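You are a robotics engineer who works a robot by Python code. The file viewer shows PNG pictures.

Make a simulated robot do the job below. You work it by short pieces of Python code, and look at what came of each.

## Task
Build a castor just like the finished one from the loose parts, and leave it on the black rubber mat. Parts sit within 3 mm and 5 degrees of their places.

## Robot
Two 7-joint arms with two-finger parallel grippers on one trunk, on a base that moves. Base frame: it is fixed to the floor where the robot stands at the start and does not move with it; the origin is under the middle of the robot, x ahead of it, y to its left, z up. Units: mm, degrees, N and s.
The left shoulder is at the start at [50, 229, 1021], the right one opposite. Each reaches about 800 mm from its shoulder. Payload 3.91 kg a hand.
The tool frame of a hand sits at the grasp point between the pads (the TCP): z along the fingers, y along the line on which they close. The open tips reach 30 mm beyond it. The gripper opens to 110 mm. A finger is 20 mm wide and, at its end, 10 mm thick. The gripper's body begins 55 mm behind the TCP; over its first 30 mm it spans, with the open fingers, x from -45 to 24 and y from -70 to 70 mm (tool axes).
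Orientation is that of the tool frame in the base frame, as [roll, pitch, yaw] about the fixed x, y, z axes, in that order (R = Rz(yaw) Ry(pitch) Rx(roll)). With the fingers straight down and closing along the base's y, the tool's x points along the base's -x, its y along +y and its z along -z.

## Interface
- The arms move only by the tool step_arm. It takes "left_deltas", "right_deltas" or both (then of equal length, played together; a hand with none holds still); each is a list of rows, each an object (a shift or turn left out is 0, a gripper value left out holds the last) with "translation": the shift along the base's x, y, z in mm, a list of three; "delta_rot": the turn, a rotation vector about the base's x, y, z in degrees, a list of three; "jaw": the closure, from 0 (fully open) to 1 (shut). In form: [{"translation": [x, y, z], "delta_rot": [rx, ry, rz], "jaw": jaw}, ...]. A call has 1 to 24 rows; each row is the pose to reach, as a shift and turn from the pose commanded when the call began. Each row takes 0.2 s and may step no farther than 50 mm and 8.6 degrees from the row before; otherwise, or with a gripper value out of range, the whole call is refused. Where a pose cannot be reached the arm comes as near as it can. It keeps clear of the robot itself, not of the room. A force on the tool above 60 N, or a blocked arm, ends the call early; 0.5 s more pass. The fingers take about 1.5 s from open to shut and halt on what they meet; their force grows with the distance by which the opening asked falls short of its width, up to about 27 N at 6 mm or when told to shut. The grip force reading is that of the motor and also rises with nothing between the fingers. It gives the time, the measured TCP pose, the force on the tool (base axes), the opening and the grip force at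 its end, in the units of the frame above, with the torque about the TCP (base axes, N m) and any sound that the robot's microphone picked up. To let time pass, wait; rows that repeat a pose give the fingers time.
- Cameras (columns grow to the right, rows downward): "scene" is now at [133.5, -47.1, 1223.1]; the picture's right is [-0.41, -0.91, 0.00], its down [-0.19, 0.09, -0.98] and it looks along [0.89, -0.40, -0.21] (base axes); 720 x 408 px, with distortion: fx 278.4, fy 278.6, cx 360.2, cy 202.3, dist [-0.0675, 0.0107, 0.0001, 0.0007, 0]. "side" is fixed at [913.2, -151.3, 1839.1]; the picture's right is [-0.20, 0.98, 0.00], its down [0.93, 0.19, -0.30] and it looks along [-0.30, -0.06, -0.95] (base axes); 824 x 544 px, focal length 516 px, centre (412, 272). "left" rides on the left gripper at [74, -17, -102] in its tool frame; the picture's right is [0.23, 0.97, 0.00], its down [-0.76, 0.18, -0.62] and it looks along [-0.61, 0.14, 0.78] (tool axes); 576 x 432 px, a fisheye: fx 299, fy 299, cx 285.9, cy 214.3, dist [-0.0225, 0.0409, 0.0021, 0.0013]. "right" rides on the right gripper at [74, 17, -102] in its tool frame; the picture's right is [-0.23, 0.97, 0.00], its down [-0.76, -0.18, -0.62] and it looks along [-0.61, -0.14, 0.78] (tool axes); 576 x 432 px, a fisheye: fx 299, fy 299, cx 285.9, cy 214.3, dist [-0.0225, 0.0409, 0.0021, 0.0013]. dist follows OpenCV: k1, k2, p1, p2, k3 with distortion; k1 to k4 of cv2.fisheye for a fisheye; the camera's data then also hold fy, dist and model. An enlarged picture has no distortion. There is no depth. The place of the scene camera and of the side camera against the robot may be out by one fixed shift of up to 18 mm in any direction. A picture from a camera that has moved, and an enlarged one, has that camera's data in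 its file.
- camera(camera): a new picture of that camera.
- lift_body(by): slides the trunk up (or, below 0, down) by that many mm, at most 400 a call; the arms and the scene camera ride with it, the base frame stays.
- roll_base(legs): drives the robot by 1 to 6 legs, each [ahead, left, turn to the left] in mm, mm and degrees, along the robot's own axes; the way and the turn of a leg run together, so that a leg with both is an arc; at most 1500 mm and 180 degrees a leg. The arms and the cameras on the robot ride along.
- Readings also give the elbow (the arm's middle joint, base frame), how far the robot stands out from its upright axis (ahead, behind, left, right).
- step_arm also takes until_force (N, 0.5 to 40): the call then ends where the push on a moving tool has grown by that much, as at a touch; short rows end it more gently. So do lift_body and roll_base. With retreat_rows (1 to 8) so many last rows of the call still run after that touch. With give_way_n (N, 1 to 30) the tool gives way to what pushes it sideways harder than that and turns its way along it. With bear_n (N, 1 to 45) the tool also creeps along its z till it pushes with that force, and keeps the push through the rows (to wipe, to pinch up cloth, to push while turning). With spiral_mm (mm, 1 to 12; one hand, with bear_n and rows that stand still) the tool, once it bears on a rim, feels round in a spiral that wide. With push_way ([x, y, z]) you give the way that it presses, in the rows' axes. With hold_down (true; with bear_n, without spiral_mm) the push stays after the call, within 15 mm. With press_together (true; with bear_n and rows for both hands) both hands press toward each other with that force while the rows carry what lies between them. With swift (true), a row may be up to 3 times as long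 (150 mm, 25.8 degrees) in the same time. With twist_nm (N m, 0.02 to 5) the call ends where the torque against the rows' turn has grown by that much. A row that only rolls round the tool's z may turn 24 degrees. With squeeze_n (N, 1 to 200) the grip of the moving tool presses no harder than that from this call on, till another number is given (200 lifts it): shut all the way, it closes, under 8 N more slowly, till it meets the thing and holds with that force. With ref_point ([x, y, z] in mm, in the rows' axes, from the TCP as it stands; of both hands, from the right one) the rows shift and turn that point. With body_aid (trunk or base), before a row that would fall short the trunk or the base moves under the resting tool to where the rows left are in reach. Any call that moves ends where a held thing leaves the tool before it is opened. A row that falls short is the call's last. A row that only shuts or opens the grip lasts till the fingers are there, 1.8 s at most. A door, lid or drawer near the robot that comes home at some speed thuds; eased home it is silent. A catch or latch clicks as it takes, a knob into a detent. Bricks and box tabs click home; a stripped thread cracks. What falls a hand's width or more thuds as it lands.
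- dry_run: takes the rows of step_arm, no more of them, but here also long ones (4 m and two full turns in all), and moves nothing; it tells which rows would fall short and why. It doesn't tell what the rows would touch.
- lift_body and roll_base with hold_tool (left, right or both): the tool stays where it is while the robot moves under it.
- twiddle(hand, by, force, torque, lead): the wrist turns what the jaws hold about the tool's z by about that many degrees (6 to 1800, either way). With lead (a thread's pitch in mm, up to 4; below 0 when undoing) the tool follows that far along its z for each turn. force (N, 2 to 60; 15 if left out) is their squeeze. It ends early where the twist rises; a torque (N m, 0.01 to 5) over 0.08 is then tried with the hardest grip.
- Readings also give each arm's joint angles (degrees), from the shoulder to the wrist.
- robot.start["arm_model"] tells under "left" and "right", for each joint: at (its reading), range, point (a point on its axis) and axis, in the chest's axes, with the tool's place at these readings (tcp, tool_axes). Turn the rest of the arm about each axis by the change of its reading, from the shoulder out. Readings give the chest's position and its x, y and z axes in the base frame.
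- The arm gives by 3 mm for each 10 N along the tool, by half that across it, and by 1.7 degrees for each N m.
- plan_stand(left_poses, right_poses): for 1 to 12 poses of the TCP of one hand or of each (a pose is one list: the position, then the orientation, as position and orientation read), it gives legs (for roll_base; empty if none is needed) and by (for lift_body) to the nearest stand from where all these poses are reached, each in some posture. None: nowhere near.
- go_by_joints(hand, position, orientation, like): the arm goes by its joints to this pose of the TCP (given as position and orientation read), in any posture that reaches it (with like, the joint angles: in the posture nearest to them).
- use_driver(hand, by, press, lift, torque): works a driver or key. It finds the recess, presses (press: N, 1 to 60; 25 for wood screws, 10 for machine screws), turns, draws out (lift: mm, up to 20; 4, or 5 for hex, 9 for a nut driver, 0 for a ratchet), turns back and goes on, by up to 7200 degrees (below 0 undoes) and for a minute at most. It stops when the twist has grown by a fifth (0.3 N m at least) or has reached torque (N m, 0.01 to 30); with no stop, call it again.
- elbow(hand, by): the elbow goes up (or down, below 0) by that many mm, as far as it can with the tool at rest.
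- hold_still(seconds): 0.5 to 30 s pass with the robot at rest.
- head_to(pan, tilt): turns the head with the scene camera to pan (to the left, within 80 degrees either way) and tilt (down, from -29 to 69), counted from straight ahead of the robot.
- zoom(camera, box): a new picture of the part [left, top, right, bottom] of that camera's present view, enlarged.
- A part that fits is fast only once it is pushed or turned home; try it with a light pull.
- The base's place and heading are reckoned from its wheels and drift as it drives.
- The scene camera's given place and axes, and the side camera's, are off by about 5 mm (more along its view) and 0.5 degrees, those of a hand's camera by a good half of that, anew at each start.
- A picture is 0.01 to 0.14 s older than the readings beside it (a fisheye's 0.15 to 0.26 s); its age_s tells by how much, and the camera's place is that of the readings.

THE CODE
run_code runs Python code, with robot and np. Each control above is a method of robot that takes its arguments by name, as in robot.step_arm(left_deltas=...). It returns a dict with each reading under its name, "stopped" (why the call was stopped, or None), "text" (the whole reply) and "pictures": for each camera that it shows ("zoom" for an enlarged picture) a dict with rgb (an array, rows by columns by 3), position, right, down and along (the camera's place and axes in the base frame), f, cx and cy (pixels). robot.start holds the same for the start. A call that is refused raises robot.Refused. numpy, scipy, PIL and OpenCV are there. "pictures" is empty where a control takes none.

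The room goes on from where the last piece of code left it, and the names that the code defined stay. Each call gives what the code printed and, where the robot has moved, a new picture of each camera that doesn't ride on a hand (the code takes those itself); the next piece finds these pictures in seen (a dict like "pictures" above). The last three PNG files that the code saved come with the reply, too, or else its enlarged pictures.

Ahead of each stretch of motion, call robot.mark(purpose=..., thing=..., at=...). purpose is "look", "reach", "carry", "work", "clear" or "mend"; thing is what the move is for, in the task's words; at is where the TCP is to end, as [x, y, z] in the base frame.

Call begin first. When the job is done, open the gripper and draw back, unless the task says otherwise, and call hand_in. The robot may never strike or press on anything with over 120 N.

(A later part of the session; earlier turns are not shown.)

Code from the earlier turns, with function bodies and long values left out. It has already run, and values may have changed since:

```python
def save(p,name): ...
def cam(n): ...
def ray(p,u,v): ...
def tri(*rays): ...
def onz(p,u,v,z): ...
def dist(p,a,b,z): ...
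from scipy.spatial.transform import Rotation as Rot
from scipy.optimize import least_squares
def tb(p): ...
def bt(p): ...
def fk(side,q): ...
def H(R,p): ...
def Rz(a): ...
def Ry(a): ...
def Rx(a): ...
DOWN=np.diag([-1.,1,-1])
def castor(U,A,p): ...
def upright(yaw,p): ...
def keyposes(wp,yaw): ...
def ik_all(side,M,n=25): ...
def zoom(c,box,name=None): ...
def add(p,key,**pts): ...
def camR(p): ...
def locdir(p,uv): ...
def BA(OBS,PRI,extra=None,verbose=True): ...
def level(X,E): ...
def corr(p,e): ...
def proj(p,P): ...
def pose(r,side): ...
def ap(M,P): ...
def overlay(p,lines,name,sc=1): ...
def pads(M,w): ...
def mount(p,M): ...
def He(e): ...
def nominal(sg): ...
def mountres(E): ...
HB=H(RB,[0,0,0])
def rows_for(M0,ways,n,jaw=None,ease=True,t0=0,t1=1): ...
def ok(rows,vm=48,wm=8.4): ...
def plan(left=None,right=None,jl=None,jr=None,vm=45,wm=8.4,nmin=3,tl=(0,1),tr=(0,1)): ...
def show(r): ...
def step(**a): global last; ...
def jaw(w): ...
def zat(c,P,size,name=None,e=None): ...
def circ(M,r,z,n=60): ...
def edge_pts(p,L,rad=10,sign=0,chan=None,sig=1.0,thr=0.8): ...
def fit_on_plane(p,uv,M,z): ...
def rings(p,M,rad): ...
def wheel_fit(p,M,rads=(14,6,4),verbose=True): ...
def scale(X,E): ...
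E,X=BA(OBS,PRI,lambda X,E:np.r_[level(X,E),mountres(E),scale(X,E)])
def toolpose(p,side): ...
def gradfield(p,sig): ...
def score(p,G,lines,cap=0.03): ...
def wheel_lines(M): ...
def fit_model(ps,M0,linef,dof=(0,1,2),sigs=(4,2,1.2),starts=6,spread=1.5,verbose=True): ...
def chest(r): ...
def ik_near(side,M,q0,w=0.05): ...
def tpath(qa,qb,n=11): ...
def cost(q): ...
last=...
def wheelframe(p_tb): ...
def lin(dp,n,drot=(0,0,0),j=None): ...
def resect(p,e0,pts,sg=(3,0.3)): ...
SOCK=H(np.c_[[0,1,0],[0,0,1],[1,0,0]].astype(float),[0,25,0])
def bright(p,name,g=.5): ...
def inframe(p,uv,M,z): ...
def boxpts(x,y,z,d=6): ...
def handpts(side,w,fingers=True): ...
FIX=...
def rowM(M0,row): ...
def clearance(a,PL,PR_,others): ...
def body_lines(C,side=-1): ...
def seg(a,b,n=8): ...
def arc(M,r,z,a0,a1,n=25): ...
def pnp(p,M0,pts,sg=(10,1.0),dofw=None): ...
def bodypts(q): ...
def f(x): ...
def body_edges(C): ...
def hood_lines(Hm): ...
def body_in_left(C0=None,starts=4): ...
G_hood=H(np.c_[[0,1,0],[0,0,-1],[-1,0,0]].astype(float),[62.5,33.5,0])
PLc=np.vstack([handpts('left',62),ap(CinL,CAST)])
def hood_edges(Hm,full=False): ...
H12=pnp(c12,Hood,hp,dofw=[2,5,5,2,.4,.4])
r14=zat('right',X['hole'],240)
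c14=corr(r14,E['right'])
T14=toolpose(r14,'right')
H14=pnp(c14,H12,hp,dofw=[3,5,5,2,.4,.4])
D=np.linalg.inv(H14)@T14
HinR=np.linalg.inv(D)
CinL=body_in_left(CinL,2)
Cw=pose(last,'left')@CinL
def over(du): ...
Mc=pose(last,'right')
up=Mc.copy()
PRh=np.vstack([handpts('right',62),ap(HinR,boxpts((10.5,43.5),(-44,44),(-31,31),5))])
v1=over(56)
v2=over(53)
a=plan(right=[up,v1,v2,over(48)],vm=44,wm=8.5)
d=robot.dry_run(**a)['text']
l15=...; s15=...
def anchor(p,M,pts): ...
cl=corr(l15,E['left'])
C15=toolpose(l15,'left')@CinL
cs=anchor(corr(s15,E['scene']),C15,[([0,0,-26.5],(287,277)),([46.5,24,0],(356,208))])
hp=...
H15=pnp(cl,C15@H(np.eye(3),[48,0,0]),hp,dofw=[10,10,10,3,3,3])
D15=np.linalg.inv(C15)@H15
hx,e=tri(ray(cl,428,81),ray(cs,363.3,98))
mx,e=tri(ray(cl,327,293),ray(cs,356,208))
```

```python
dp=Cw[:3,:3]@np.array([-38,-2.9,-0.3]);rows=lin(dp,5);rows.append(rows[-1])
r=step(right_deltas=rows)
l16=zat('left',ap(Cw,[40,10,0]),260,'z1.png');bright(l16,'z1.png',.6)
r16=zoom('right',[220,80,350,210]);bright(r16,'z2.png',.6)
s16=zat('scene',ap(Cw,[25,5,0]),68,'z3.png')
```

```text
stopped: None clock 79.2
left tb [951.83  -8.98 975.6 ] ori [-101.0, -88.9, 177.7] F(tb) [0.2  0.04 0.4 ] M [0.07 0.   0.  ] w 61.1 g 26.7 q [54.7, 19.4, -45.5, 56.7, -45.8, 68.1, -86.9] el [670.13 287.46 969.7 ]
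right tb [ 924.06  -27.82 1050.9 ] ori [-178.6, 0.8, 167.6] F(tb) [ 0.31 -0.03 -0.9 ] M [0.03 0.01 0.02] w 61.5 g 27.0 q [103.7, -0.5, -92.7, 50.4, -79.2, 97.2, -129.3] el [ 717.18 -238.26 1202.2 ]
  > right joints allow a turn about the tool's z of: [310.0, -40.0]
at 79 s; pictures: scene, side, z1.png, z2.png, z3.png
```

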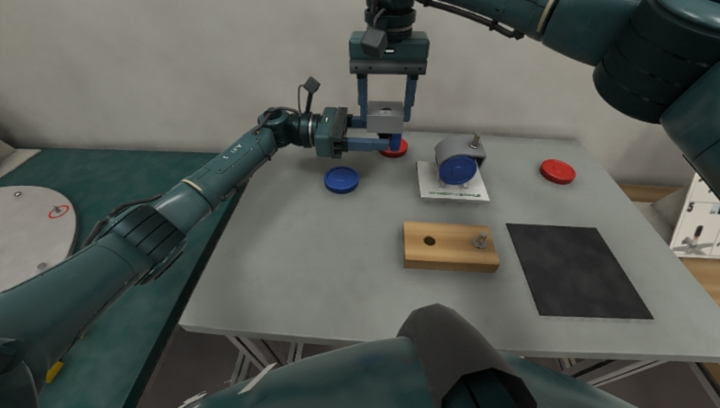

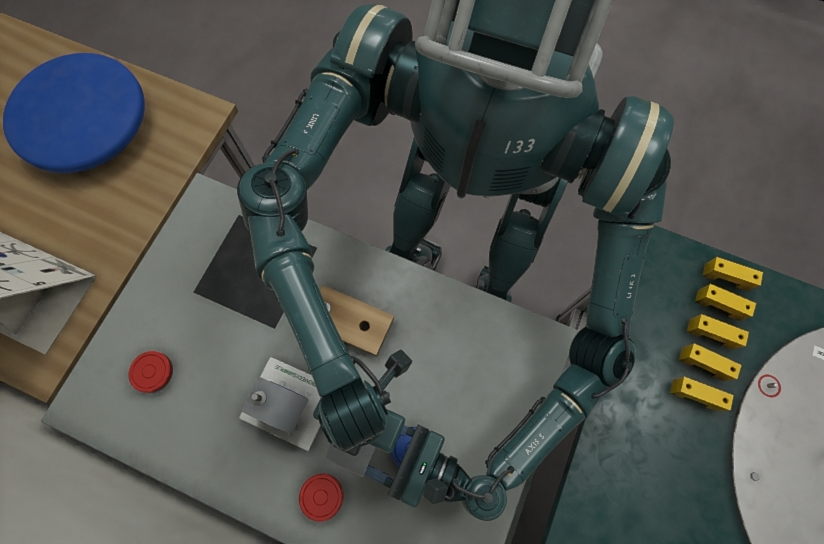

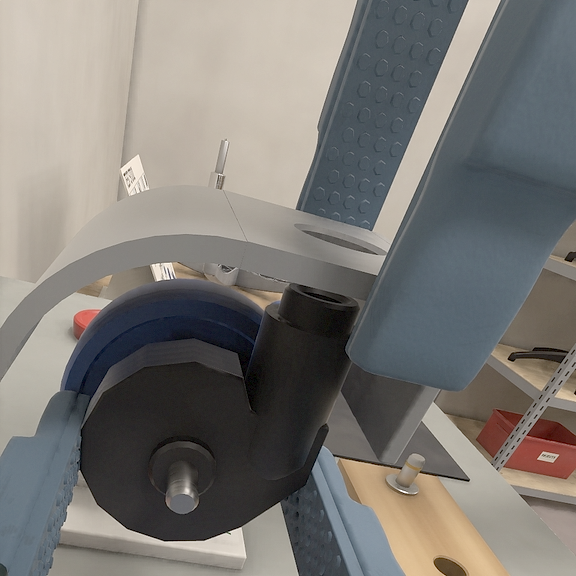

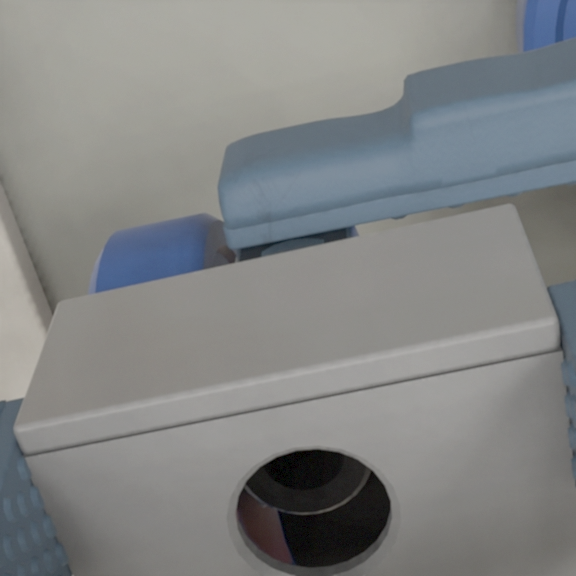

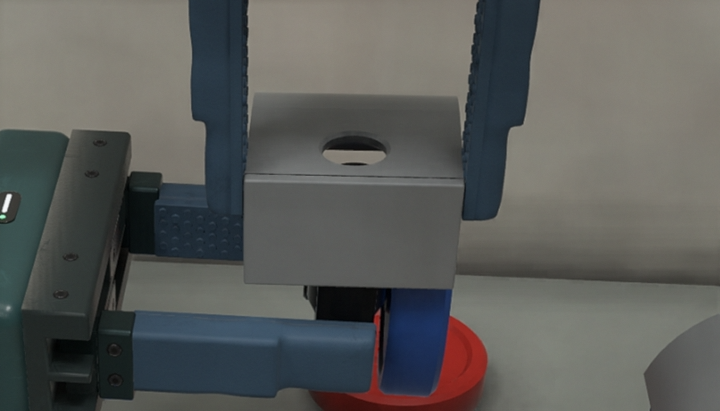

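```python
def rel_offset(P0,views):
    # P0: known point (base); each view: (cam, uv of known point, uv of wanted point); shift each camera so that it sees P0 where observed
    rs=[]
    for p,uv0,uv1 in views:
        o,d=ray(p,*uv0);o2=P0-d*((P0-o)@d);rs.append((o2,ray(p,*uv1)[1]))
    return tri(*rs)
cl=corr(l16,E['left']);C16=toolpose(l16,'left')@CinL;cr=corr(r16,E['right'])
Pm=ap(C16,[46.5,24,0]);print(proj(cl,Pm))
hx,e=rel_offset(Pm,[(cl,(320,296),(342,239)),(cr,(308,456),(314,516))]);hb=ap(np.linalg.inv(C16),hx);print(hb,e)
cF,cA=24-hb[1],-hb[2]
if max(abs(cF),abs(cA))<2:
    z0=last['right_position'][2]
    rows=[{'translation':[float(v) for v in Cw[:3,:3]@np.array([-u,cF,cA])]} for u in (1.5,3,4.5,6,7.5,9,10.5,12,13.5,15,16.5,18)]
    r=step(right_deltas=rows,until_force=7);print('down',z0-r['right_position'][2])
    l17=zat('left',ap(Cw,[30,10,0]),260);bright(l17,'z1.png',.6)
    r17=zoom('right',[220,100,350,230]);bright(r17,'z2.png',.6)
    s17=zat('scene',ap(Cw,[25,5,0]),68,'z3.png')
```

```text
[[324.9  293.29]]
[58.61 23.76 -0.65] [0.27628544486401907, 0.2762854448641375]
stopped: stopped in row 11 (right hand): the force on the tool changed by as much as was asked; the commanded pose now lies on the row's line, as far along as the tool got clock 82.0
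left tb [951.86  -9.59 974.1 ] ori [-106.0, -88.9, -176.9] F(tb) [ 2.7  -1.16  0.2 ] M [-0.12 -0.15  0.03] w 61.1 g 26.8 q [54.5, 19.5, -45.5, 56.9, -46.0, 67.8, -87.1] el [671.5  283.46 974.7 ]
right tb [ 923.8  -29.  1040.5] ori [-179.1, 0.3, 167.7] F(tb) [-1.1  1.3  0.4] M [ 0.21  0.22 -0.02] w 61.5 g 26.9 q [102.5, 0.3, -92.8, 51.6, -79.4, 96.1, -128.9] el [ 719.79 -245.68 1197.4 ]
  > right joints allow a turn about the tool's z of: [310.0, -40.0]
  > heard: snap
  > stopped in row 11 (right hand): the force on the tool changed by as much as was asked; the commanded pose now lies on the row's line, as far along as the tool got
down 10.400000000000091
at 82 s; pictures: scene, side, z1.png, z2.png, z3.png
```

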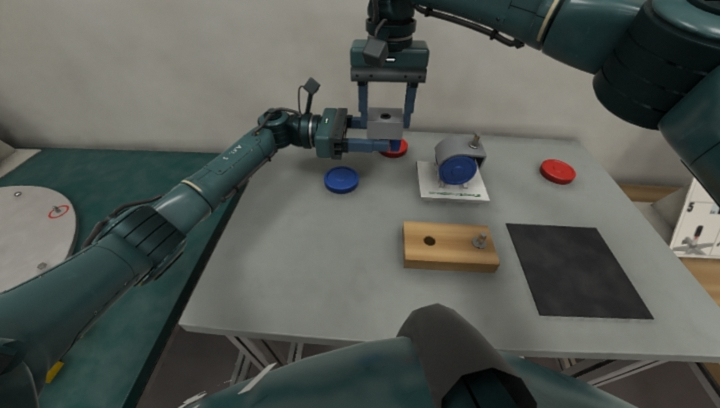

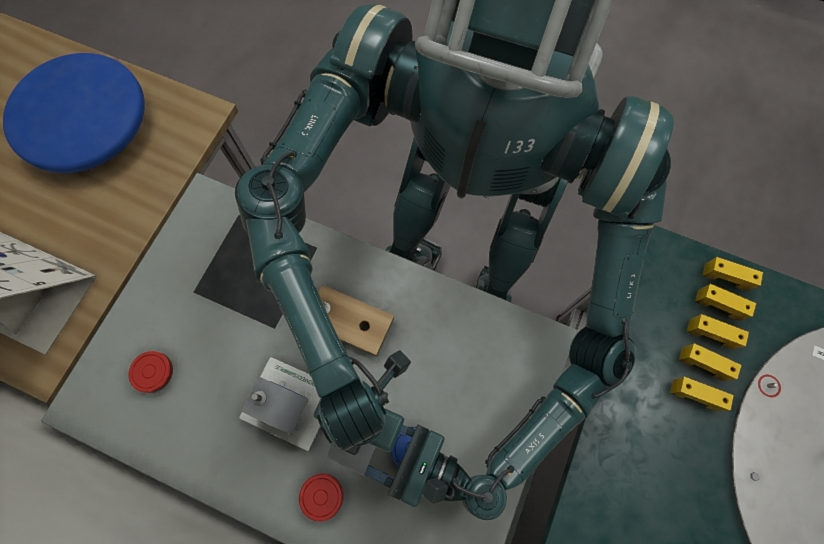

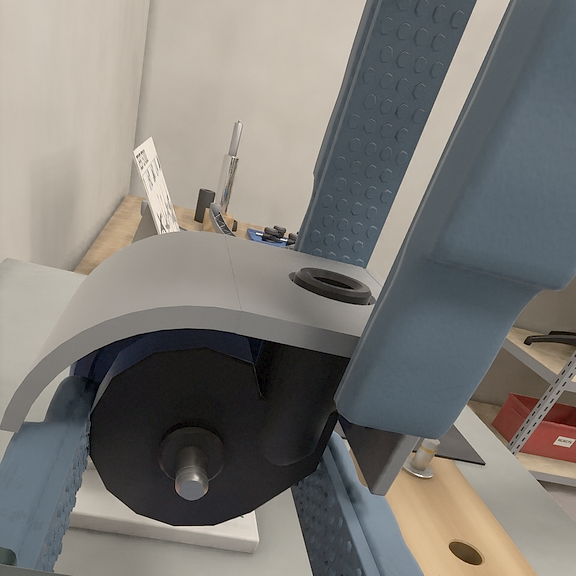

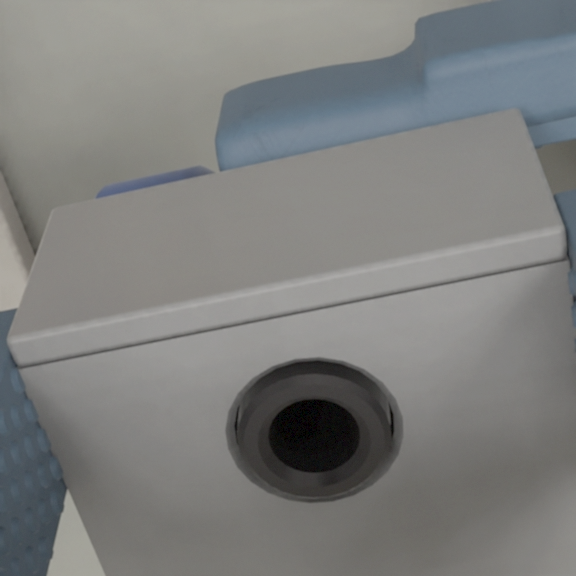

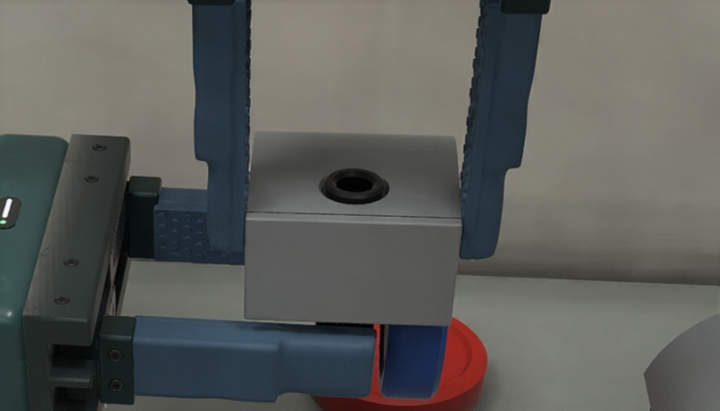

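```python
robot.mark(purpose='work',thing='light pull on the grey hood',at=[float(v) for v in np.array(last['right_position'])+[0,0,1]])
r=step(right_deltas=[{'translation':[0,0,z]} for z in (1,2,2.5,2.5)])
r18=zoom('right',[220,100,350,230]);bright(r18,'z2.png',.6)
```

```text
stopped: None clock 82.9
left tb [951.79 -10.21 974.9 ] ori [-103.3, -88.9, -179.6] F(tb) [ 2.65 -1.89  1.6 ] M [-0.1   0.01  0.07] w 61.1 g 27.4 q [54.6, 19.5, -45.5, 56.9, -45.9, 67.7, -86.9] el [671.5  283.46 974.7 ]
right tb [ 924.03  -28.64 1041.3 ] ori [-179.0, 0.2, 167.8] F(tb) [-1.74  0.96 -2.2 ] M [0.17 0.25 0.04] w 61.5 g 27.0 q [102.6, 0.0, -92.8, 51.1, -79.3, 96.4, -129.2] el [ 719.44 -243.09 1198.7 ]
  > right joints allow a turn about the tool's z of: [310.0, -40.0]
at 83 s; pictures: scene, side, z2.png
```

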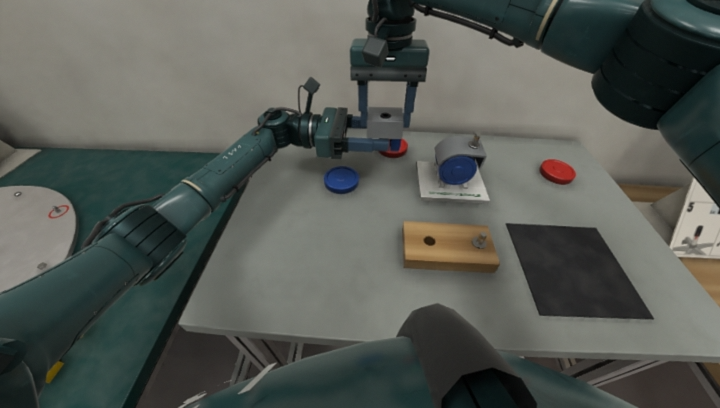

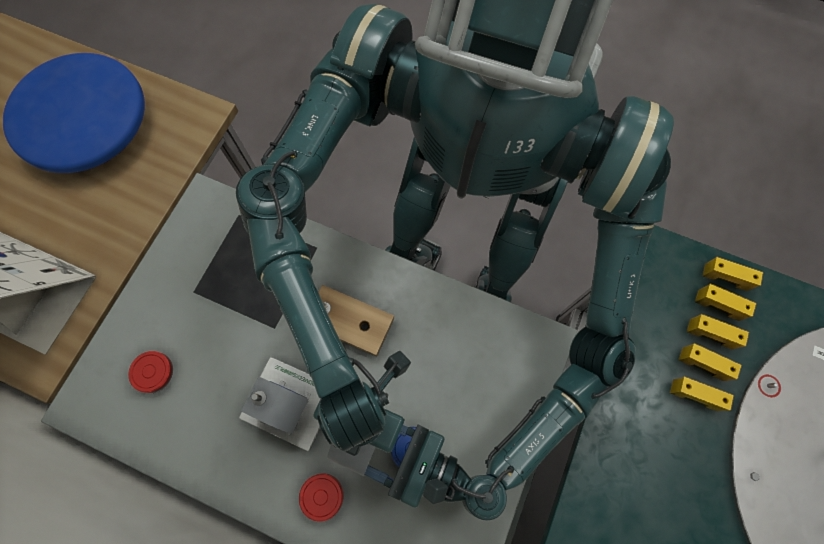

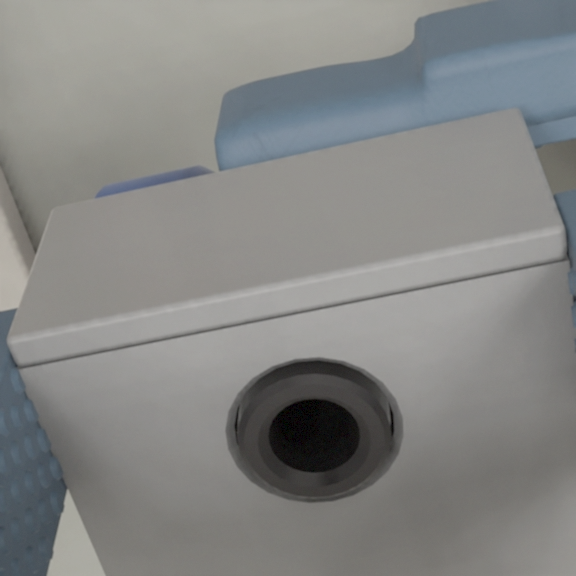

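```python
robot.mark(purpose='clear',thing='grey hood',at=[float(v) for v in np.array(last['right_position'])+[0,0,25]])
r=step(right_deltas=[{'jaw':jaw(74)}]+[{'translation':[float(v) for v in bt(p)]} for p in [(0,0,5),(-4,0,16),(-14,0,26)]])
MS=HB@H(DOWN,[*tb(X['stem'])[:2],955]);v=MS.copy();v[:3,3]+=bt([35,40,62])
a=plan(right=[v,MS],jr=jaw(36),vm=40);a['right_deltas'].append(a['right_deltas'][-1])
d=robot.dry_run(**a)['text'];print(len(a['right_deltas']),d)
clearance(a,PLc,handpts('right',50),FIX)
if d.startswith('every'):
    robot.mark(purpose='reach',thing='steel stem',at=[float(v) for v in X['stem']+[0,0,9]])
    r=step(**a)
    r19=zat('right',X['stem'],150,'z1.png')
    s19=zat('scene',X['stem']+[0,0,8],68,'z2.png')
    l19=zat('left',ap(Cw,[25,5,0]),280);bright(l19,'z3.png',.6)
```

```text
stopped: None clock 84.3
left tb [950.75  -9.21 973.7 ] ori [-126.7, -88.9, -156.2] F(tb) [-0.9  -0.09 -0.2 ] M [ 0.05 -0.03  0.02] w 61.1 g 27.6 q [54.6, 19.6, -45.7, 57.0, -46.1, 67.8, -86.7] el [672.67 286.57 971.4 ]
right tb [ 909.74  -29.25 1066.7 ] ori [-178.5, 0.9, 167.8] F(tb) [ 0.12 -0.08  0.  ] M [ 0.03 -0.04  0.02] w 74.2 g 0.0 q [105.4, 1.5, -91.5, 55.1, -78.2, 98.6, -126.5] el [ 715.21 -249.11 1214.  ]
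  > right joints allow a turn about the tool's z of: [310.0, -40.0]
11 every row is in reach
hand-hand, L-things, R-things, L-table, R-table
[[ 11  18  33  54  78  80  89  99 108 114 114]
 [ 77  77  77  77  77  77  77  77  77  77  77]
 [107 101  95  95 104  81  60  40  26  20  20]
 [ 66  66  66  66  66  66  66  66  66  66  66]
 [175 174 170 160 146 129 110  90  75  65  65]]
stopped: None clock 86.7
left tb [950.85  -9.19 973.6 ] ori [-127.3, -89.0, -155.7] F(tb) [-0.36  0.23  0.2 ] M [ 0.07 -0.03  0.01] w 61.1 g 27.2 q [54.6, 19.6, -45.7, 56.9, -46.1, 67.8, -86.7] el [670.94 284.15 967.8 ]
right tb [ 771.98 -194.3   957.2 ] ori [179.8, 0.0, 167.7] F(tb) [ 0.54 -0.6  -0.7 ] M [ 0.03  0.03 -0.03] w 36.2 g 0.1 q [97.3, 45.1, -95.5, 114.9, -85.4, 87.2, -111.1] el [ 645.84 -468.43 1157.3 ]
  > right joints allow a turn about the tool's z of: [280.0, -60.0]
at 87 s; pictures: scene, side, z1.png, z2.png, z3.png
```

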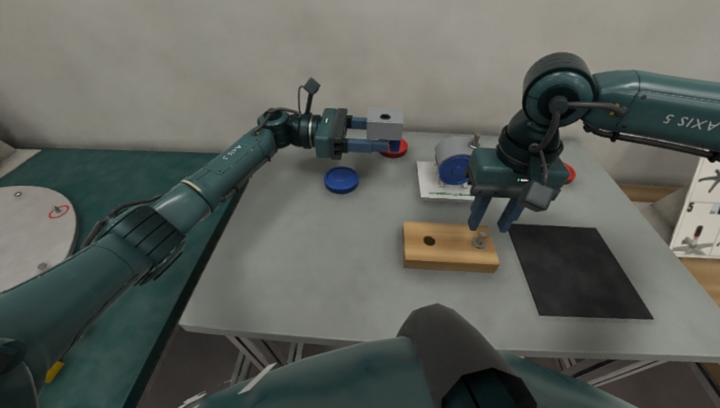

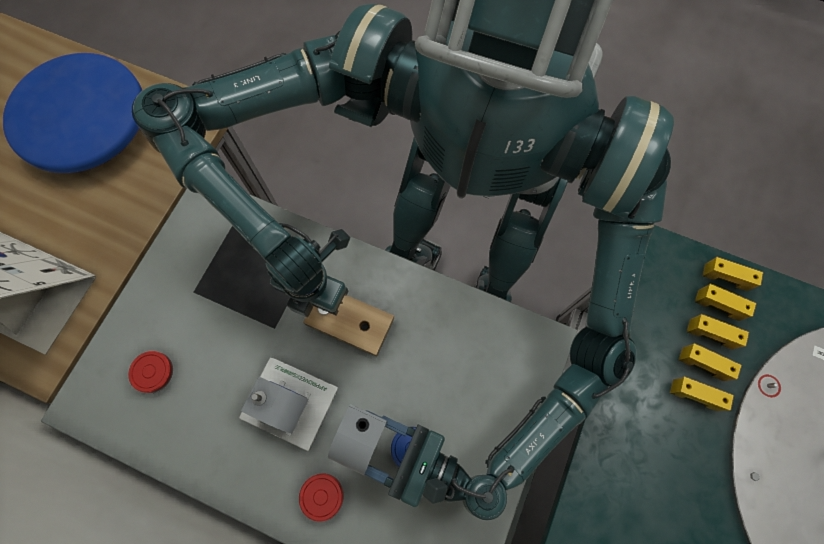

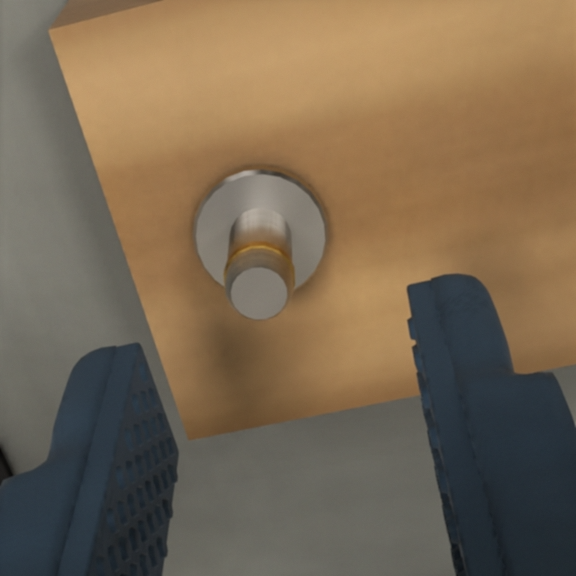

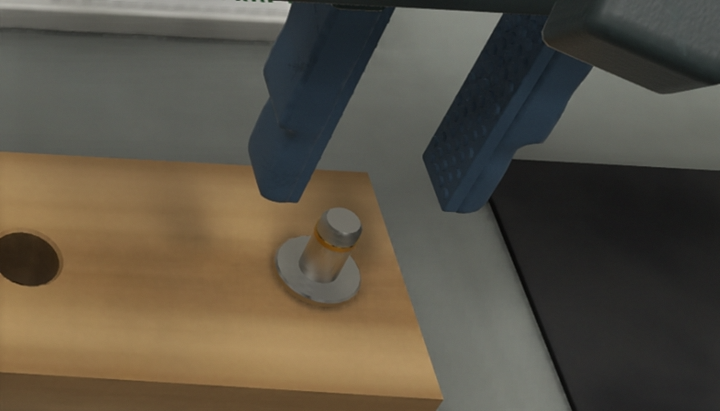

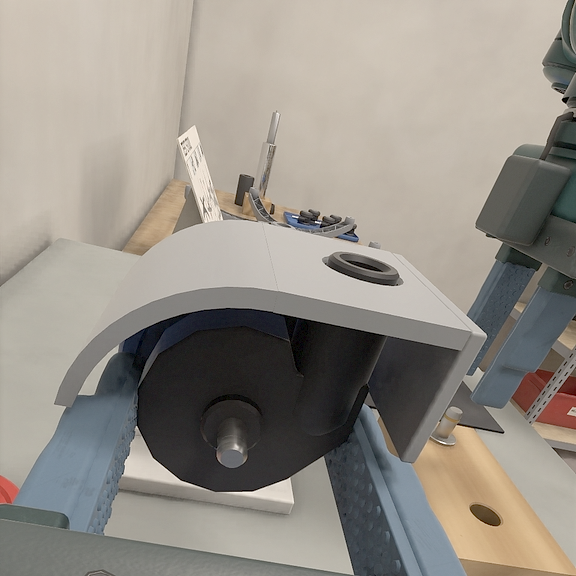

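```python
cr=corr(r19,E['right']);T19=toolpose(r19,'right')
cs=anchor(corr(s19,E['scene']),T19,[([10,-18.9,30],(444,211.5)),([-10,-18.9,30],(422,157)),([10,18.9,30],(298,203))])
sx,e=tri(ray(cr,259,293),ray(cs,343,220.5));print('two cams',ap(np.linalg.inv(T19),sx),e)
Mb=pnp(cr,H(np.eye(3),X['stem']),[(X[n]-X['stem'],uv) for n,uv in dict(stem=(259,293),b1=(49,30),b4=(188,440)).items()],dofw=[10,10,10,.2,.2,.2])
print('by block',ap(np.linalg.inv(T19),Mb[:3,3]))
sp=.5*(sx+Mb[:3,3]);dp=sp+[0,0,10.5]-T19[:3,3];print(tb(dp))
if np.linalg.norm(sx-Mb[:3,3])<3.5:
    r=step(right_deltas=lin(dp,5,j=jaw(26)))
    if not r['stopped'] and abs(r['right_force'][2])<3:
        r=step(right_deltas=[{'jaw':1}])
        r20=zoom('right',[220,70,350,200]);bright(r20,'z1.png',.6)
        s20=zat('scene',X['stem']+[0,0,0],68,'z2.png')
```

```text
anchor [ 1.91 -1.69 -1.12] [-0.22 -0.18 -0.01  0.2   0.45 -0.21  0.04 -0.28  0.21]
two cams [ 3.34 -1.54 46.51] [2.458667881608029, 2.4586678816077816]
   pnp [-3.59 -3.56 -2.4  -0.05  0.08  0.  ] res [0.16 0.1  0.11]
by block [ 2.44 -4.04 53.  ]
[ -2.88  -2.47 -39.27]
at 87 s; pictures: none, as the robot has not moved
```

```python
print(r19['age_s'],s19['age_s'])
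last=robot.hold_still(seconds=.5)
r19=zat('right',X['stem'],150,'z1.png')
s19=zat('scene',X['stem']+[0,0,8],68,'z2.png');print(tb(last['right_position']))
```

```text
0.234 0.034
[ 772.13 -194.06  957.4 ]
at 87 s; pictures: scene, side, z1.png, z2.png
```

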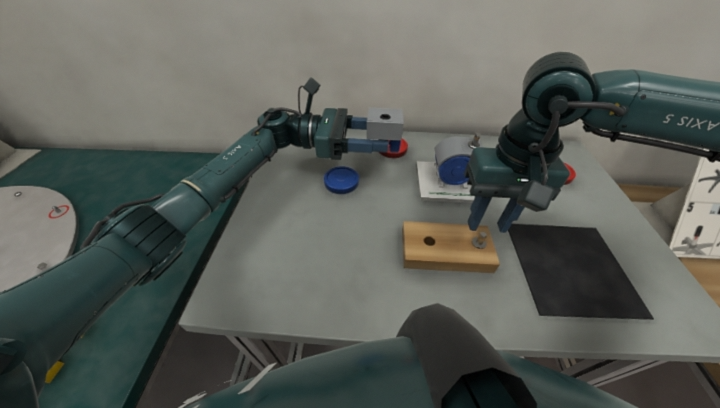

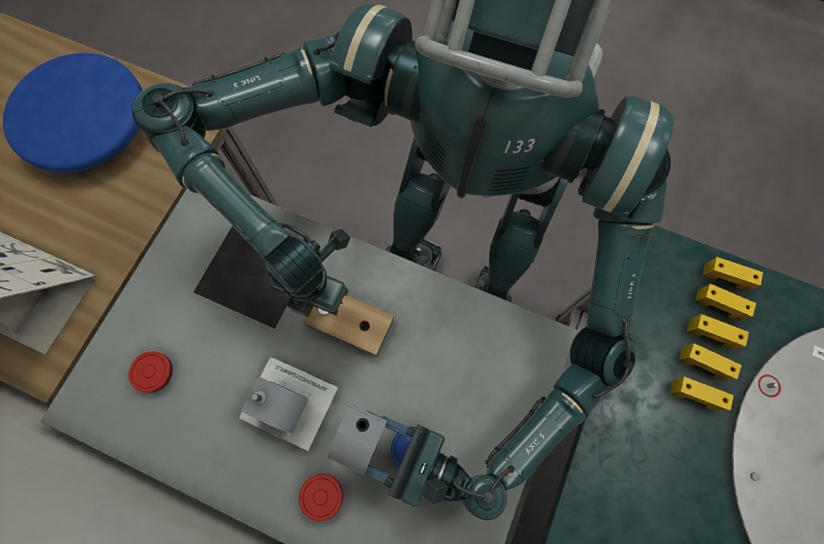

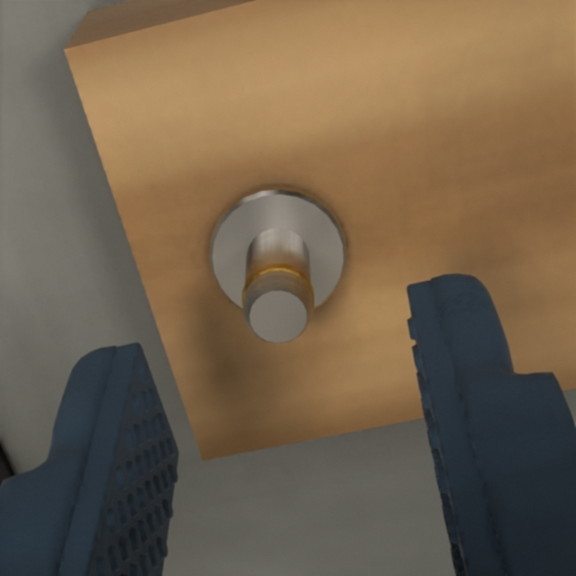

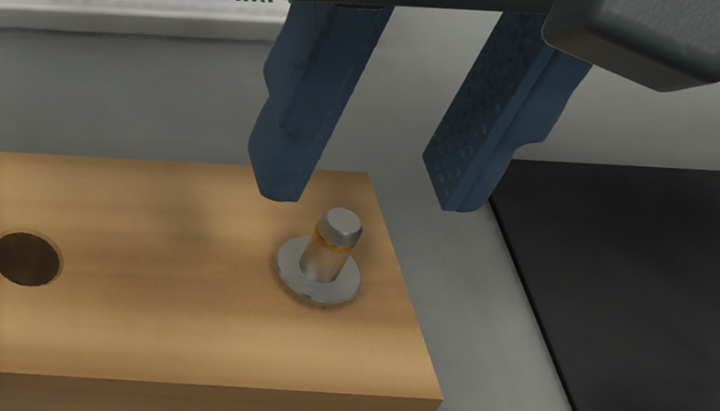

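```python
cr=corr(r19,E['right']);T19=toolpose(r19,'right')
cs=anchor(corr(s19,E['scene']),T19,[([10,-18.9,30],(444,210.5)),([-10,-18.9,30],(422,156)),([10,18.9,30],(298,202))])
sx,e=tri(ray(cr,278,316),ray(cs,343,220.5));print('two cams',ap(np.linalg.inv(T19),sx),e)
Mb=pnp(cr,H(np.eye(3),X['stem']),[(X[n]-X['stem'],uv) for n,uv in dict(stem=(278,316),b1=(65,50),b4=(202,460)).items()],dofw=[10,10,10,.2,.2,.2])
print('by block',ap(np.linalg.inv(T19),Mb[:3,3]))
sp=.5*(sx+Mb[:3,3]);dp=sp+[0,0,10.5]-T19[:3,3];print(tb(dp))
if np.linalg.norm(sx-Mb[:3,3])<3.5:
    r=step(right_deltas=lin(dp,5,j=jaw(26)))
    if not r['stopped'] and abs(r['right_force'][2])<3:
        r=step(right_deltas=[{'jaw':1}])
        r20=zoom('right',[220,70,350,200]);bright(r20,'z1.png',.6)
        s20=zat('scene',X['stem']+[0,0,0],68,'z2.png')
```

```text
anchor [ 1.92 -1.69 -1.16] [-0.21 -0.17 -0.01  0.19  0.45 -0.21  0.03 -0.29  0.21]
two cams [-0.12 -1.26 48.46] [0.1050156810820021, 0.10501568108183637]
   pnp [-0.43 -1.49  2.34 -0.07  0.07  0.03] res [0.18 0.13 0.09]
by block [-0.05 -1.51 48.55]
[  0.07  -1.11 -38.01]
stopped: None clock 88.4
left tb [950.93  -9.07 973.6 ] ori [-127.1, -88.9, -155.9] F(tb) [ 0.94  0.41 -0.3 ] M [0.04 0.03 0.01] w 61.1 g 27.0 q [54.6, 19.6, -45.7, 56.9, -46.1, 67.8, -86.7] el [670.94 284.15 967.8 ]
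right tb [ 771.48 -195.32  919.1 ] ori [179.8, 0.0, 167.7] F(tb) [-0.29  0.86  0.7 ] M [-0.01  0.02 -0.03] w 26.5 g 0.1 q [93.1, 45.1, -97.8, 114.7, -90.2, 83.7, -111.0] el [ 645.99 -468.19 1141.  ]
  > right joints allow a turn about the tool's z of: [280.0, -60.0]
stopped: None clock 89.2
left tb [950.83  -9.09 973.6 ] ori [-126.9, -88.9, -156.1] F(tb) [-0.17 -0.65  0.5 ] M [ 0.02 -0.03 -0.01] w 61.1 g 27.3 q [54.6, 19.6, -45.7, 56.9, -46.1, 67.8, -86.7] el [670.94 284.15 967.8 ]
right tb [ 771.58 -195.3   919.1 ] ori [179.8, 0.0, 167.7] F(tb) [ 0.41 -0.01 -0.4 ] M [-0.   -0.03  0.  ] w 9.7 g 26.8 q [93.1, 45.0, -97.8, 114.7, -90.2, 83.7, -111.0] el [ 645.99 -468.19 1141.  ]
  > left_mean force: [0.39, 0.24, -0.18]
  > right_mean force: [0.3, -0.24, -0.1]
  > right joints allow a turn about the tool's z of: [280.0, -60.0]
at 89 s; pictures: scene, side, z1.png, z2.png
```

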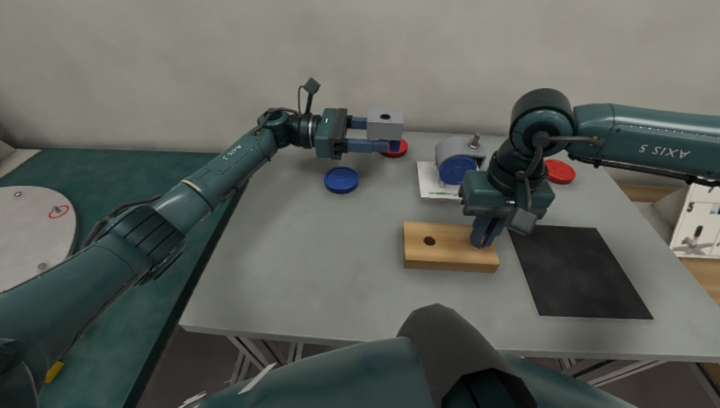

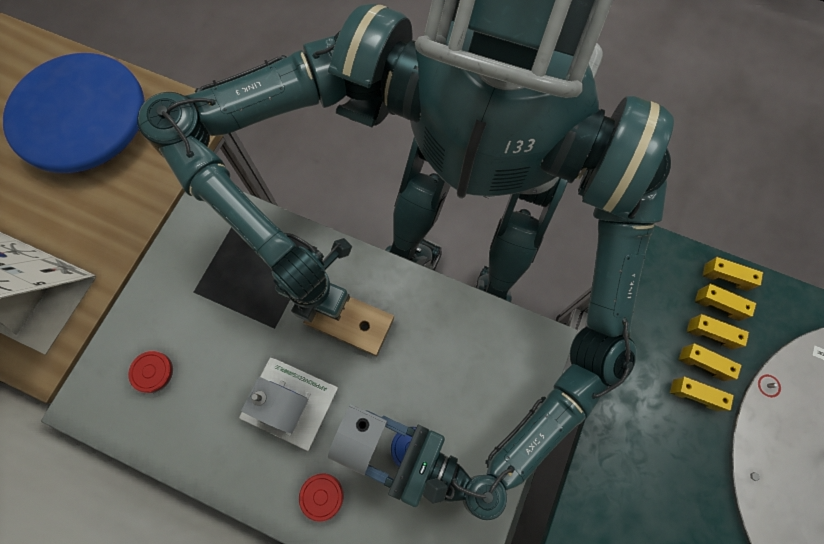

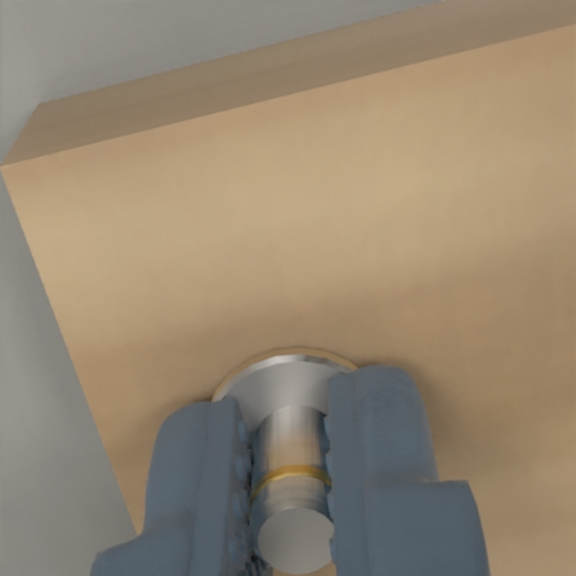

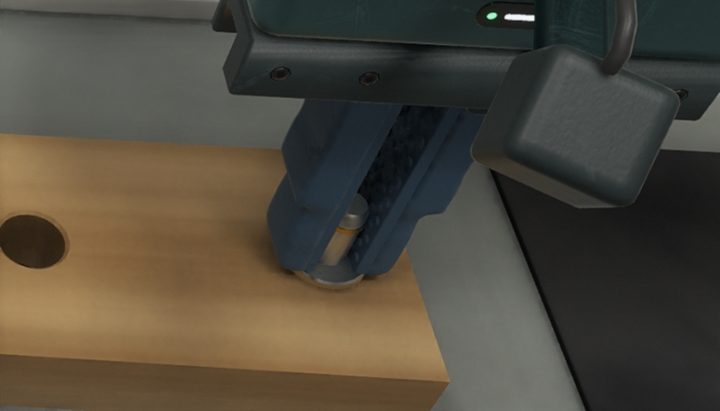

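```python
Cw=pose(last,'left')@CinL
def over_s(u): return Cw@H(G_hood[:3,:3],[u,24,0])
Mc=pose(last,'right');up=Mc.copy();up[2,3]+=38
v1=over_s(124);v1[:3,3]+=bt([-50,-55,-4])
a=plan(right=[up,v1,over_s(120)],vm=36);a['right_deltas']+=[a['right_deltas'][-1]]*2
d=robot.dry_run(**a)['text'];print(len(a['right_deltas']),d)
CAST=boxpts((-38,47),(-44,44),(-31,31),5);PLc=np.vstack([handpts('left',62),ap(CinL,CAST)])
clearance(a,PLc,np.vstack([handpts('right',10),boxpts((-5,5),(-5,5),(30,61),3)]),FIX)
if d.startswith('every'):
    robot.mark(purpose='carry',thing='steel stem into the socket',at=[float(v) for v in over_s(82.5)[:3,3]])
    r=step(**a)
    l21=zat('left',ap(Cw,[65,22,0]),190);bright(l21,'z1.png',.6)
    r21=zoom('right',[220,30,370,180]);bright(r21,'z2.png',.6)
    s21=zat('scene',ap(Cw,[60,24,0]),68,'z3.png')
```

```text
19 every row is in reach
hand-hand, L-things, R-things, L-table, R-table
[[109 109 109 109 106 100  96  98  91  69  46  26  13  12  12  12  12  12
   12]
 [ 76  76  76  76  76  76  76  76  76  76  76  76  76  76  76  76  76  76
   76]
 [  1   1   1   2  10  32  57  88 109 105 106 107 111 117 123 129 134 134
  134]
 [ 66  66  66  66  66  66  66  66  66  66  66  66  66  66  66  66  66  66
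   66]
 [  6  16  28  42  60  82 106 131 153 168 176 177 177 177 177 177 177 177
  177]]
stopped: None clock 93.2
left tb [950.85  -9.19 973.6 ] ori [-127.1, -89.0, -155.9] F(tb) [-0.25 -0.26 -0.8 ] M [0.03 0.02 0.03] w 61.1 g 26.5 q [54.6, 19.6, -45.7, 57.0, -46.1, 67.8, -86.7] el [672.72 286.38 970.6 ]
right tb [ 931.16  -30.9  1099.1 ] ori [-179.7, -0.5, 167.8] F(tb) [-0.75  1.58 -0.6 ] M [-0.01 -0.03 -0.02] w 9.7 g 27.4 q [107.3, -4.1, -90.7, 39.8, -77.2, 102.4, -135.4] el [ 709.8  -219.59 1222.4 ]
  > left_mean force: [0.3, -0.05, 0.23]
  > right_mean force: [0.23, -0.06, -0.85]
  > right joints allow a turn about the tool's z of: [310.0, -30.0]
at 93 s; pictures: scene, side, z1.png, z2.png, z3.png
```

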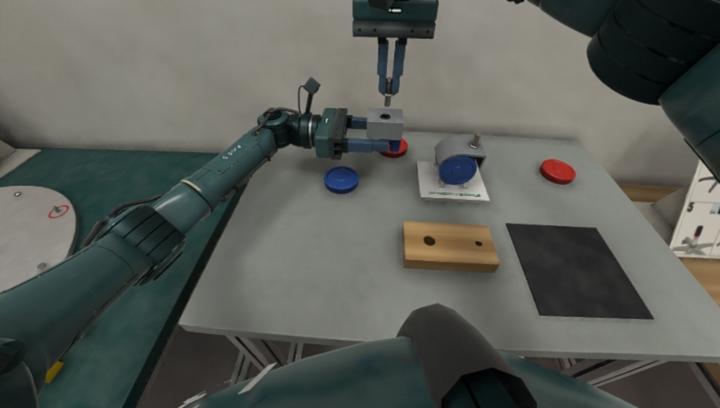

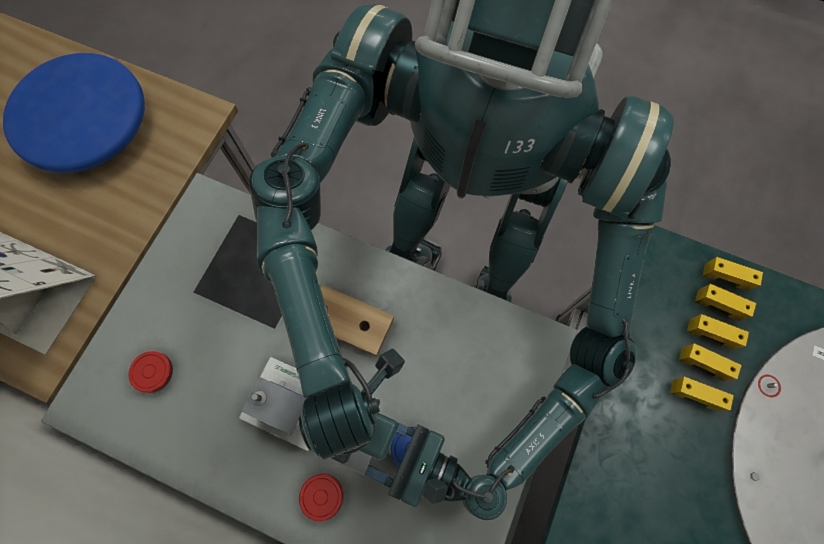

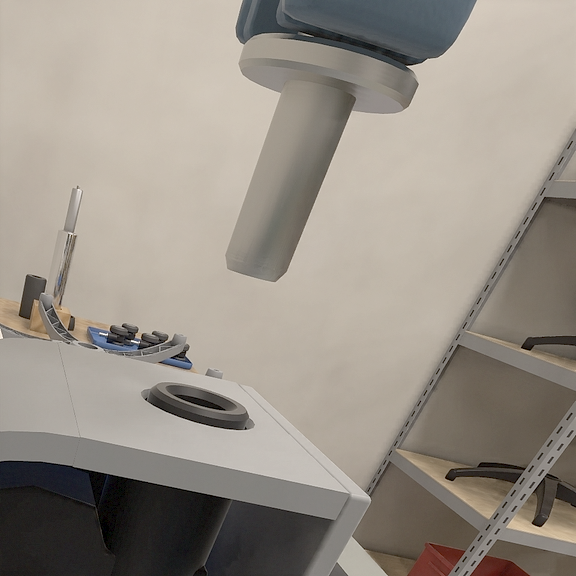

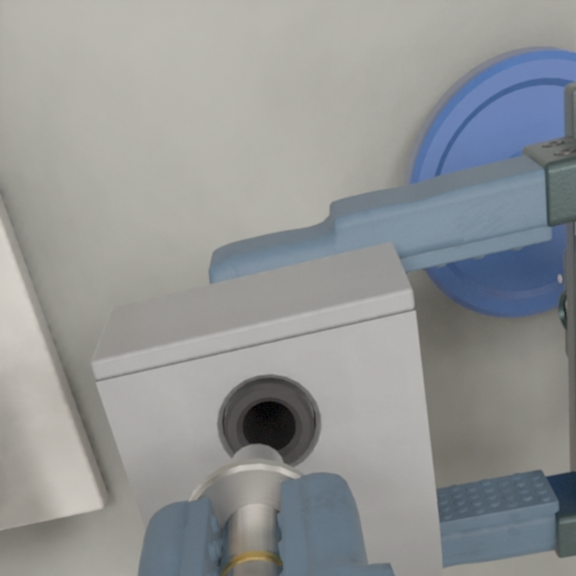

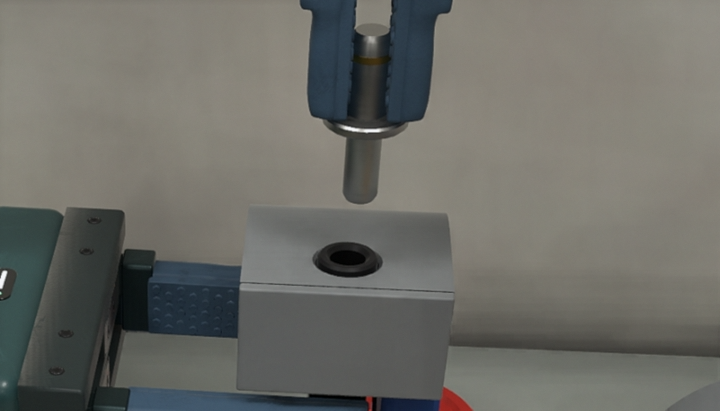

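```python
cl=corr(l21,E['left']);cs=corr(s21,E['scene']);C21=toolpose(l21,'left')@CinL
Pm=ap(C21,[46.5,24,0]);print(proj(cl,Pm));Ci=np.linalg.inv(C21)
t_,e=rel_offset(Pm,[(cl,(199,399),(251,274)),(cs,(348,255),(360,197))]);tipb=ap(Ci,t_);print('tip',tipb,e)
f_,e=rel_offset(Pm,[(cl,(199,399),(320,88)),(cs,(348,255),(365,124))]);flb=ap(Ci,f_);print('flange',flb,e,np.degrees((flb-tipb)[1:]/(flb-tipb)[0]))
cr=corr(r21,E['right']);T21=toolpose(r21,'right')
hp=[([43.5,24,0],(270,422.5)),([43.5,40.8,31],(95,380)),([43.5,40.8,-31],(415,309)),([10.5,43.8,31],(114,307)),([10.5,43.8,-31],(391,243))]
H21=pnp(cr,Cw,hp,dofw=[5,5,5,2,2,2]);D=np.linalg.inv(H21)@T21;print('tool axis at tip',ap(D,[0,0,58]),Rot.from_matrix(D[:3,:3]@G_hood[:3,:3].T).as_rotvec(degrees=True))
```

```text
[[201.86 395.48]]
tip [65.47 25.67  2.22] [0.16055870357606455, 0.1605587035760387]
flange [87.22 25.67  2.06] [0.6971224487354071, 0.6971224487351411] [ 0.   -0.41]
   pnp [-1.53  0.15 -2.42 -0.51 -0.57 -1.26] res [0.53 0.53 0.32 0.3  0.27]
tool axis at tip [64.63 26.03  1.89] [0.51 0.71 1.16]
at 93 s; pictures: none, as the robot has not moved
```

```python
z0=last['right_position'][2]
robot.mark(purpose='work',thing='press the steel stem into the socket',at=[float(v) for v in np.array(last['right_position'])+Cw[:3,:3]@np.array([-41,-1.8,-2.1])])
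us=[3,7,11,15,18,21,25,29,33,36,38,40,42,44,46,48,50]
rows=[{'translation':[float(v) for v in Cw[:3,:3]@np.array([-u,-1.8*min(1,u/8),-2.1*min(1,u/8)])]} for u in us]
r=step(right_deltas=rows,until_force=9);print('down',z0-r['right_position'][2])
l22=zat('left',ap(Cw,[45,18,0]),220);bright(l22,'z1.png',.6)
s22=zat('scene',ap(Cw,[40,24,0]),68,'z3.png')
```

```text
stopped: stopped in row 17 (right hand): the force on the tool changed by as much as was asked; the commanded pose now lies on the row's line, as far along as the tool got clock 97.1
left tb [951.3   -7.97 970.5 ] ori [-129.7, -88.5, -153.1] F(tb) [1.54 0.94 0.5 ] M [-0.07 -0.05 -0.01] w 61.1 g 27.2 q [54.5, 19.6, -45.7, 56.8, -46.3, 67.8, -87.0] el [673.6  286.05 967.8 ]
right tb [ 933.78  -28.8  1055.5 ] ori [-179.9, -0.6, 167.7] F(tb) [ 0.24 -0.15  0.3 ] M [ 0.11  0.07 -0.04] w 9.7 g 27.4 q [103.3, -2.2, -91.9, 44.8, -78.6, 98.2, -133.0] el [ 716.76 -230.58 1203.  ]
  > right joints allow a turn about the tool's z of: [310.0, -40.0]
  > heard: snap
  > stopped in row 17 (right hand): the force on the tool changed by as much as was asked; the commanded pose now lies on the row's line, as far along as the tool got
down 43.59999999999991
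at 97 s; pictures: scene, side, z1.png, z3.png
```

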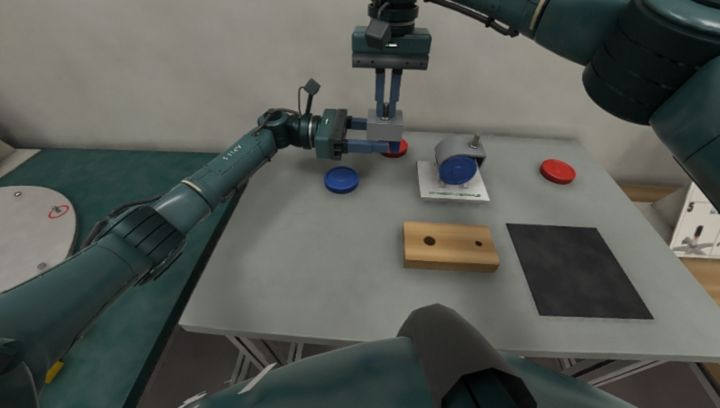

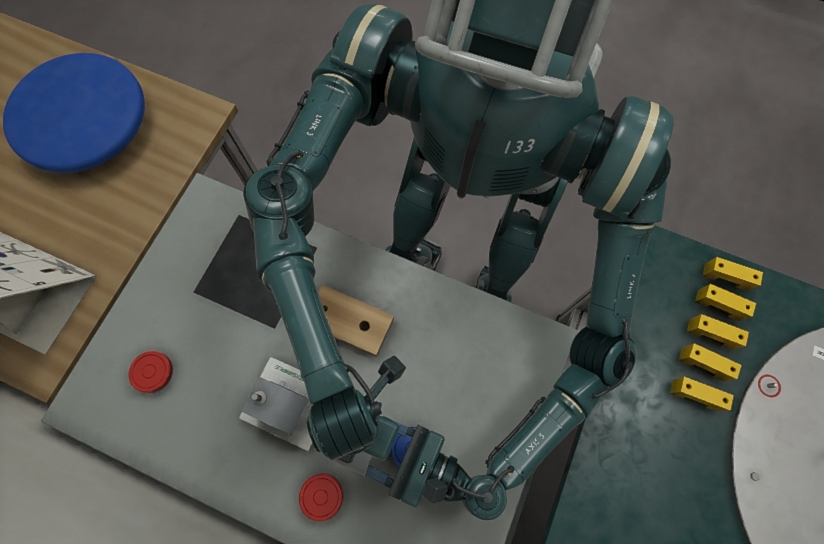

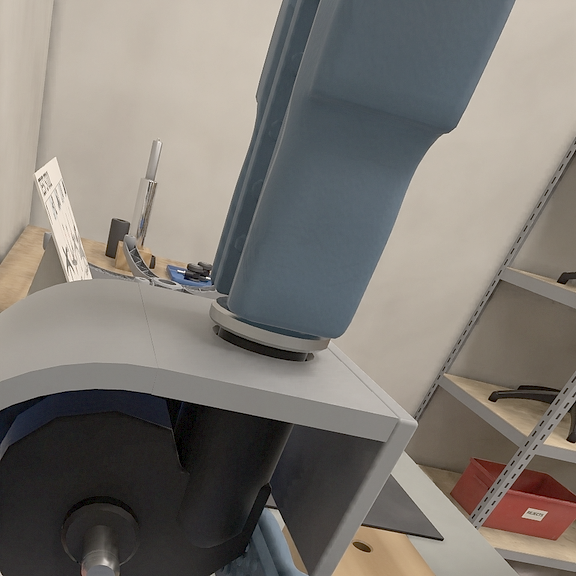

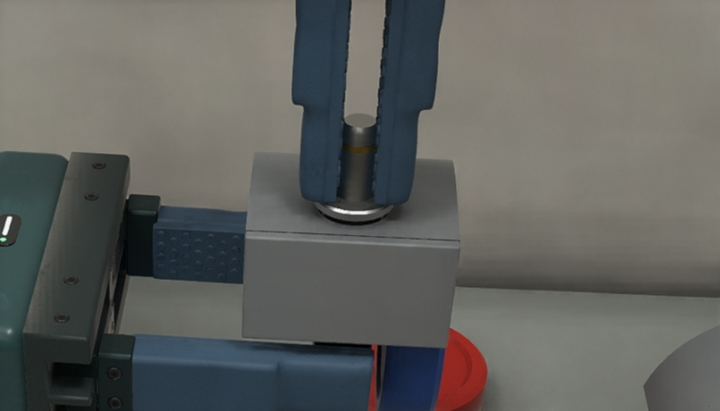

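```python
robot.mark(purpose='work',thing='light pull on the steel stem',at=[float(v) for v in np.array(last['right_position'])+[0,0,2]])
r=step(right_deltas=[{'translation':[0,0,z]} for z in (1.5,3,4,4)])
l23=zat('left',ap(Cw,[45,18,0]),220);bright(l23,'z1.png',.6)
if r['right_force'][2]<-2.5:
    robot.mark(purpose='clear',thing='steel stem',at=[float(v) for v in np.array(last['right_position'])+[0,0,28]])
    r=step(right_deltas=[{'jaw':jaw(28)}]+[{'translation':[float(v) for v in bt(p)],'jaw':jaw(100)} for p in [(-1,0,6),(-6,0,18),(-18,-2,28)]])
    s23=zat('scene',ap(Cw,[40,24,0]),68,'z3.png')
    l24=zat('left',ap(Cw,[30,5,0]),280);bright(l24,'z2.png',.6)
```

```text
stopped: None clock 98.1
left tb [952.97  -9.04 973.6 ] ori [-123.2, -88.8, -159.7] F(tb) [0.59 0.13 3.7 ] M [-0.15  0.04 -0.02] w 61.1 g 27.2 q [54.6, 19.6, -45.7, 56.9, -46.2, 67.7, -86.9] el [673.6  286.05 967.8 ]
right tb [ 932.94  -28.68 1057.1 ] ori [-179.8, -0.7, 167.7] F(tb) [ 0.17 -1.29 -5.4 ] M [ 0.02  0.09 -0.02] w 9.7 g 26.5 q [103.5, -2.4, -91.9, 44.3, -78.5, 98.5, -133.2] el [ 716.64 -229.07 1199.9 ]
  > right joints allow a turn about the tool's z of: [310.0, -40.0]
stopped: None clock 100.1
left tb [952.14  -8.5  969.4 ] ori [-139.5, -88.4, -143.4] F(tb) [-0.64 -0.34  0.5 ] M [ 0.05 -0.01  0.  ] w 61.1 g 27.4 q [54.6, 19.6, -45.9, 56.8, -46.5, 67.7, -86.9] el [673.6  286.05 967.8 ]
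right tb [ 914.36  -31.23 1089.  ] ori [-179.9, -0.6, 167.7] F(tb) [ 0.64  0.34 -0.2 ] M [-0.    0.01  0.02] w 100.3 g 0.1 q [106.5, 0.3, -90.1, 50.1, -76.9, 100.8, -129.4] el [ 713.43 -245.1  1219.3 ]
  > right joints allow a turn about the tool's z of: [310.0, -40.0]
at 100 s; pictures: scene, side, z1.png, z3.png, z2.png
```

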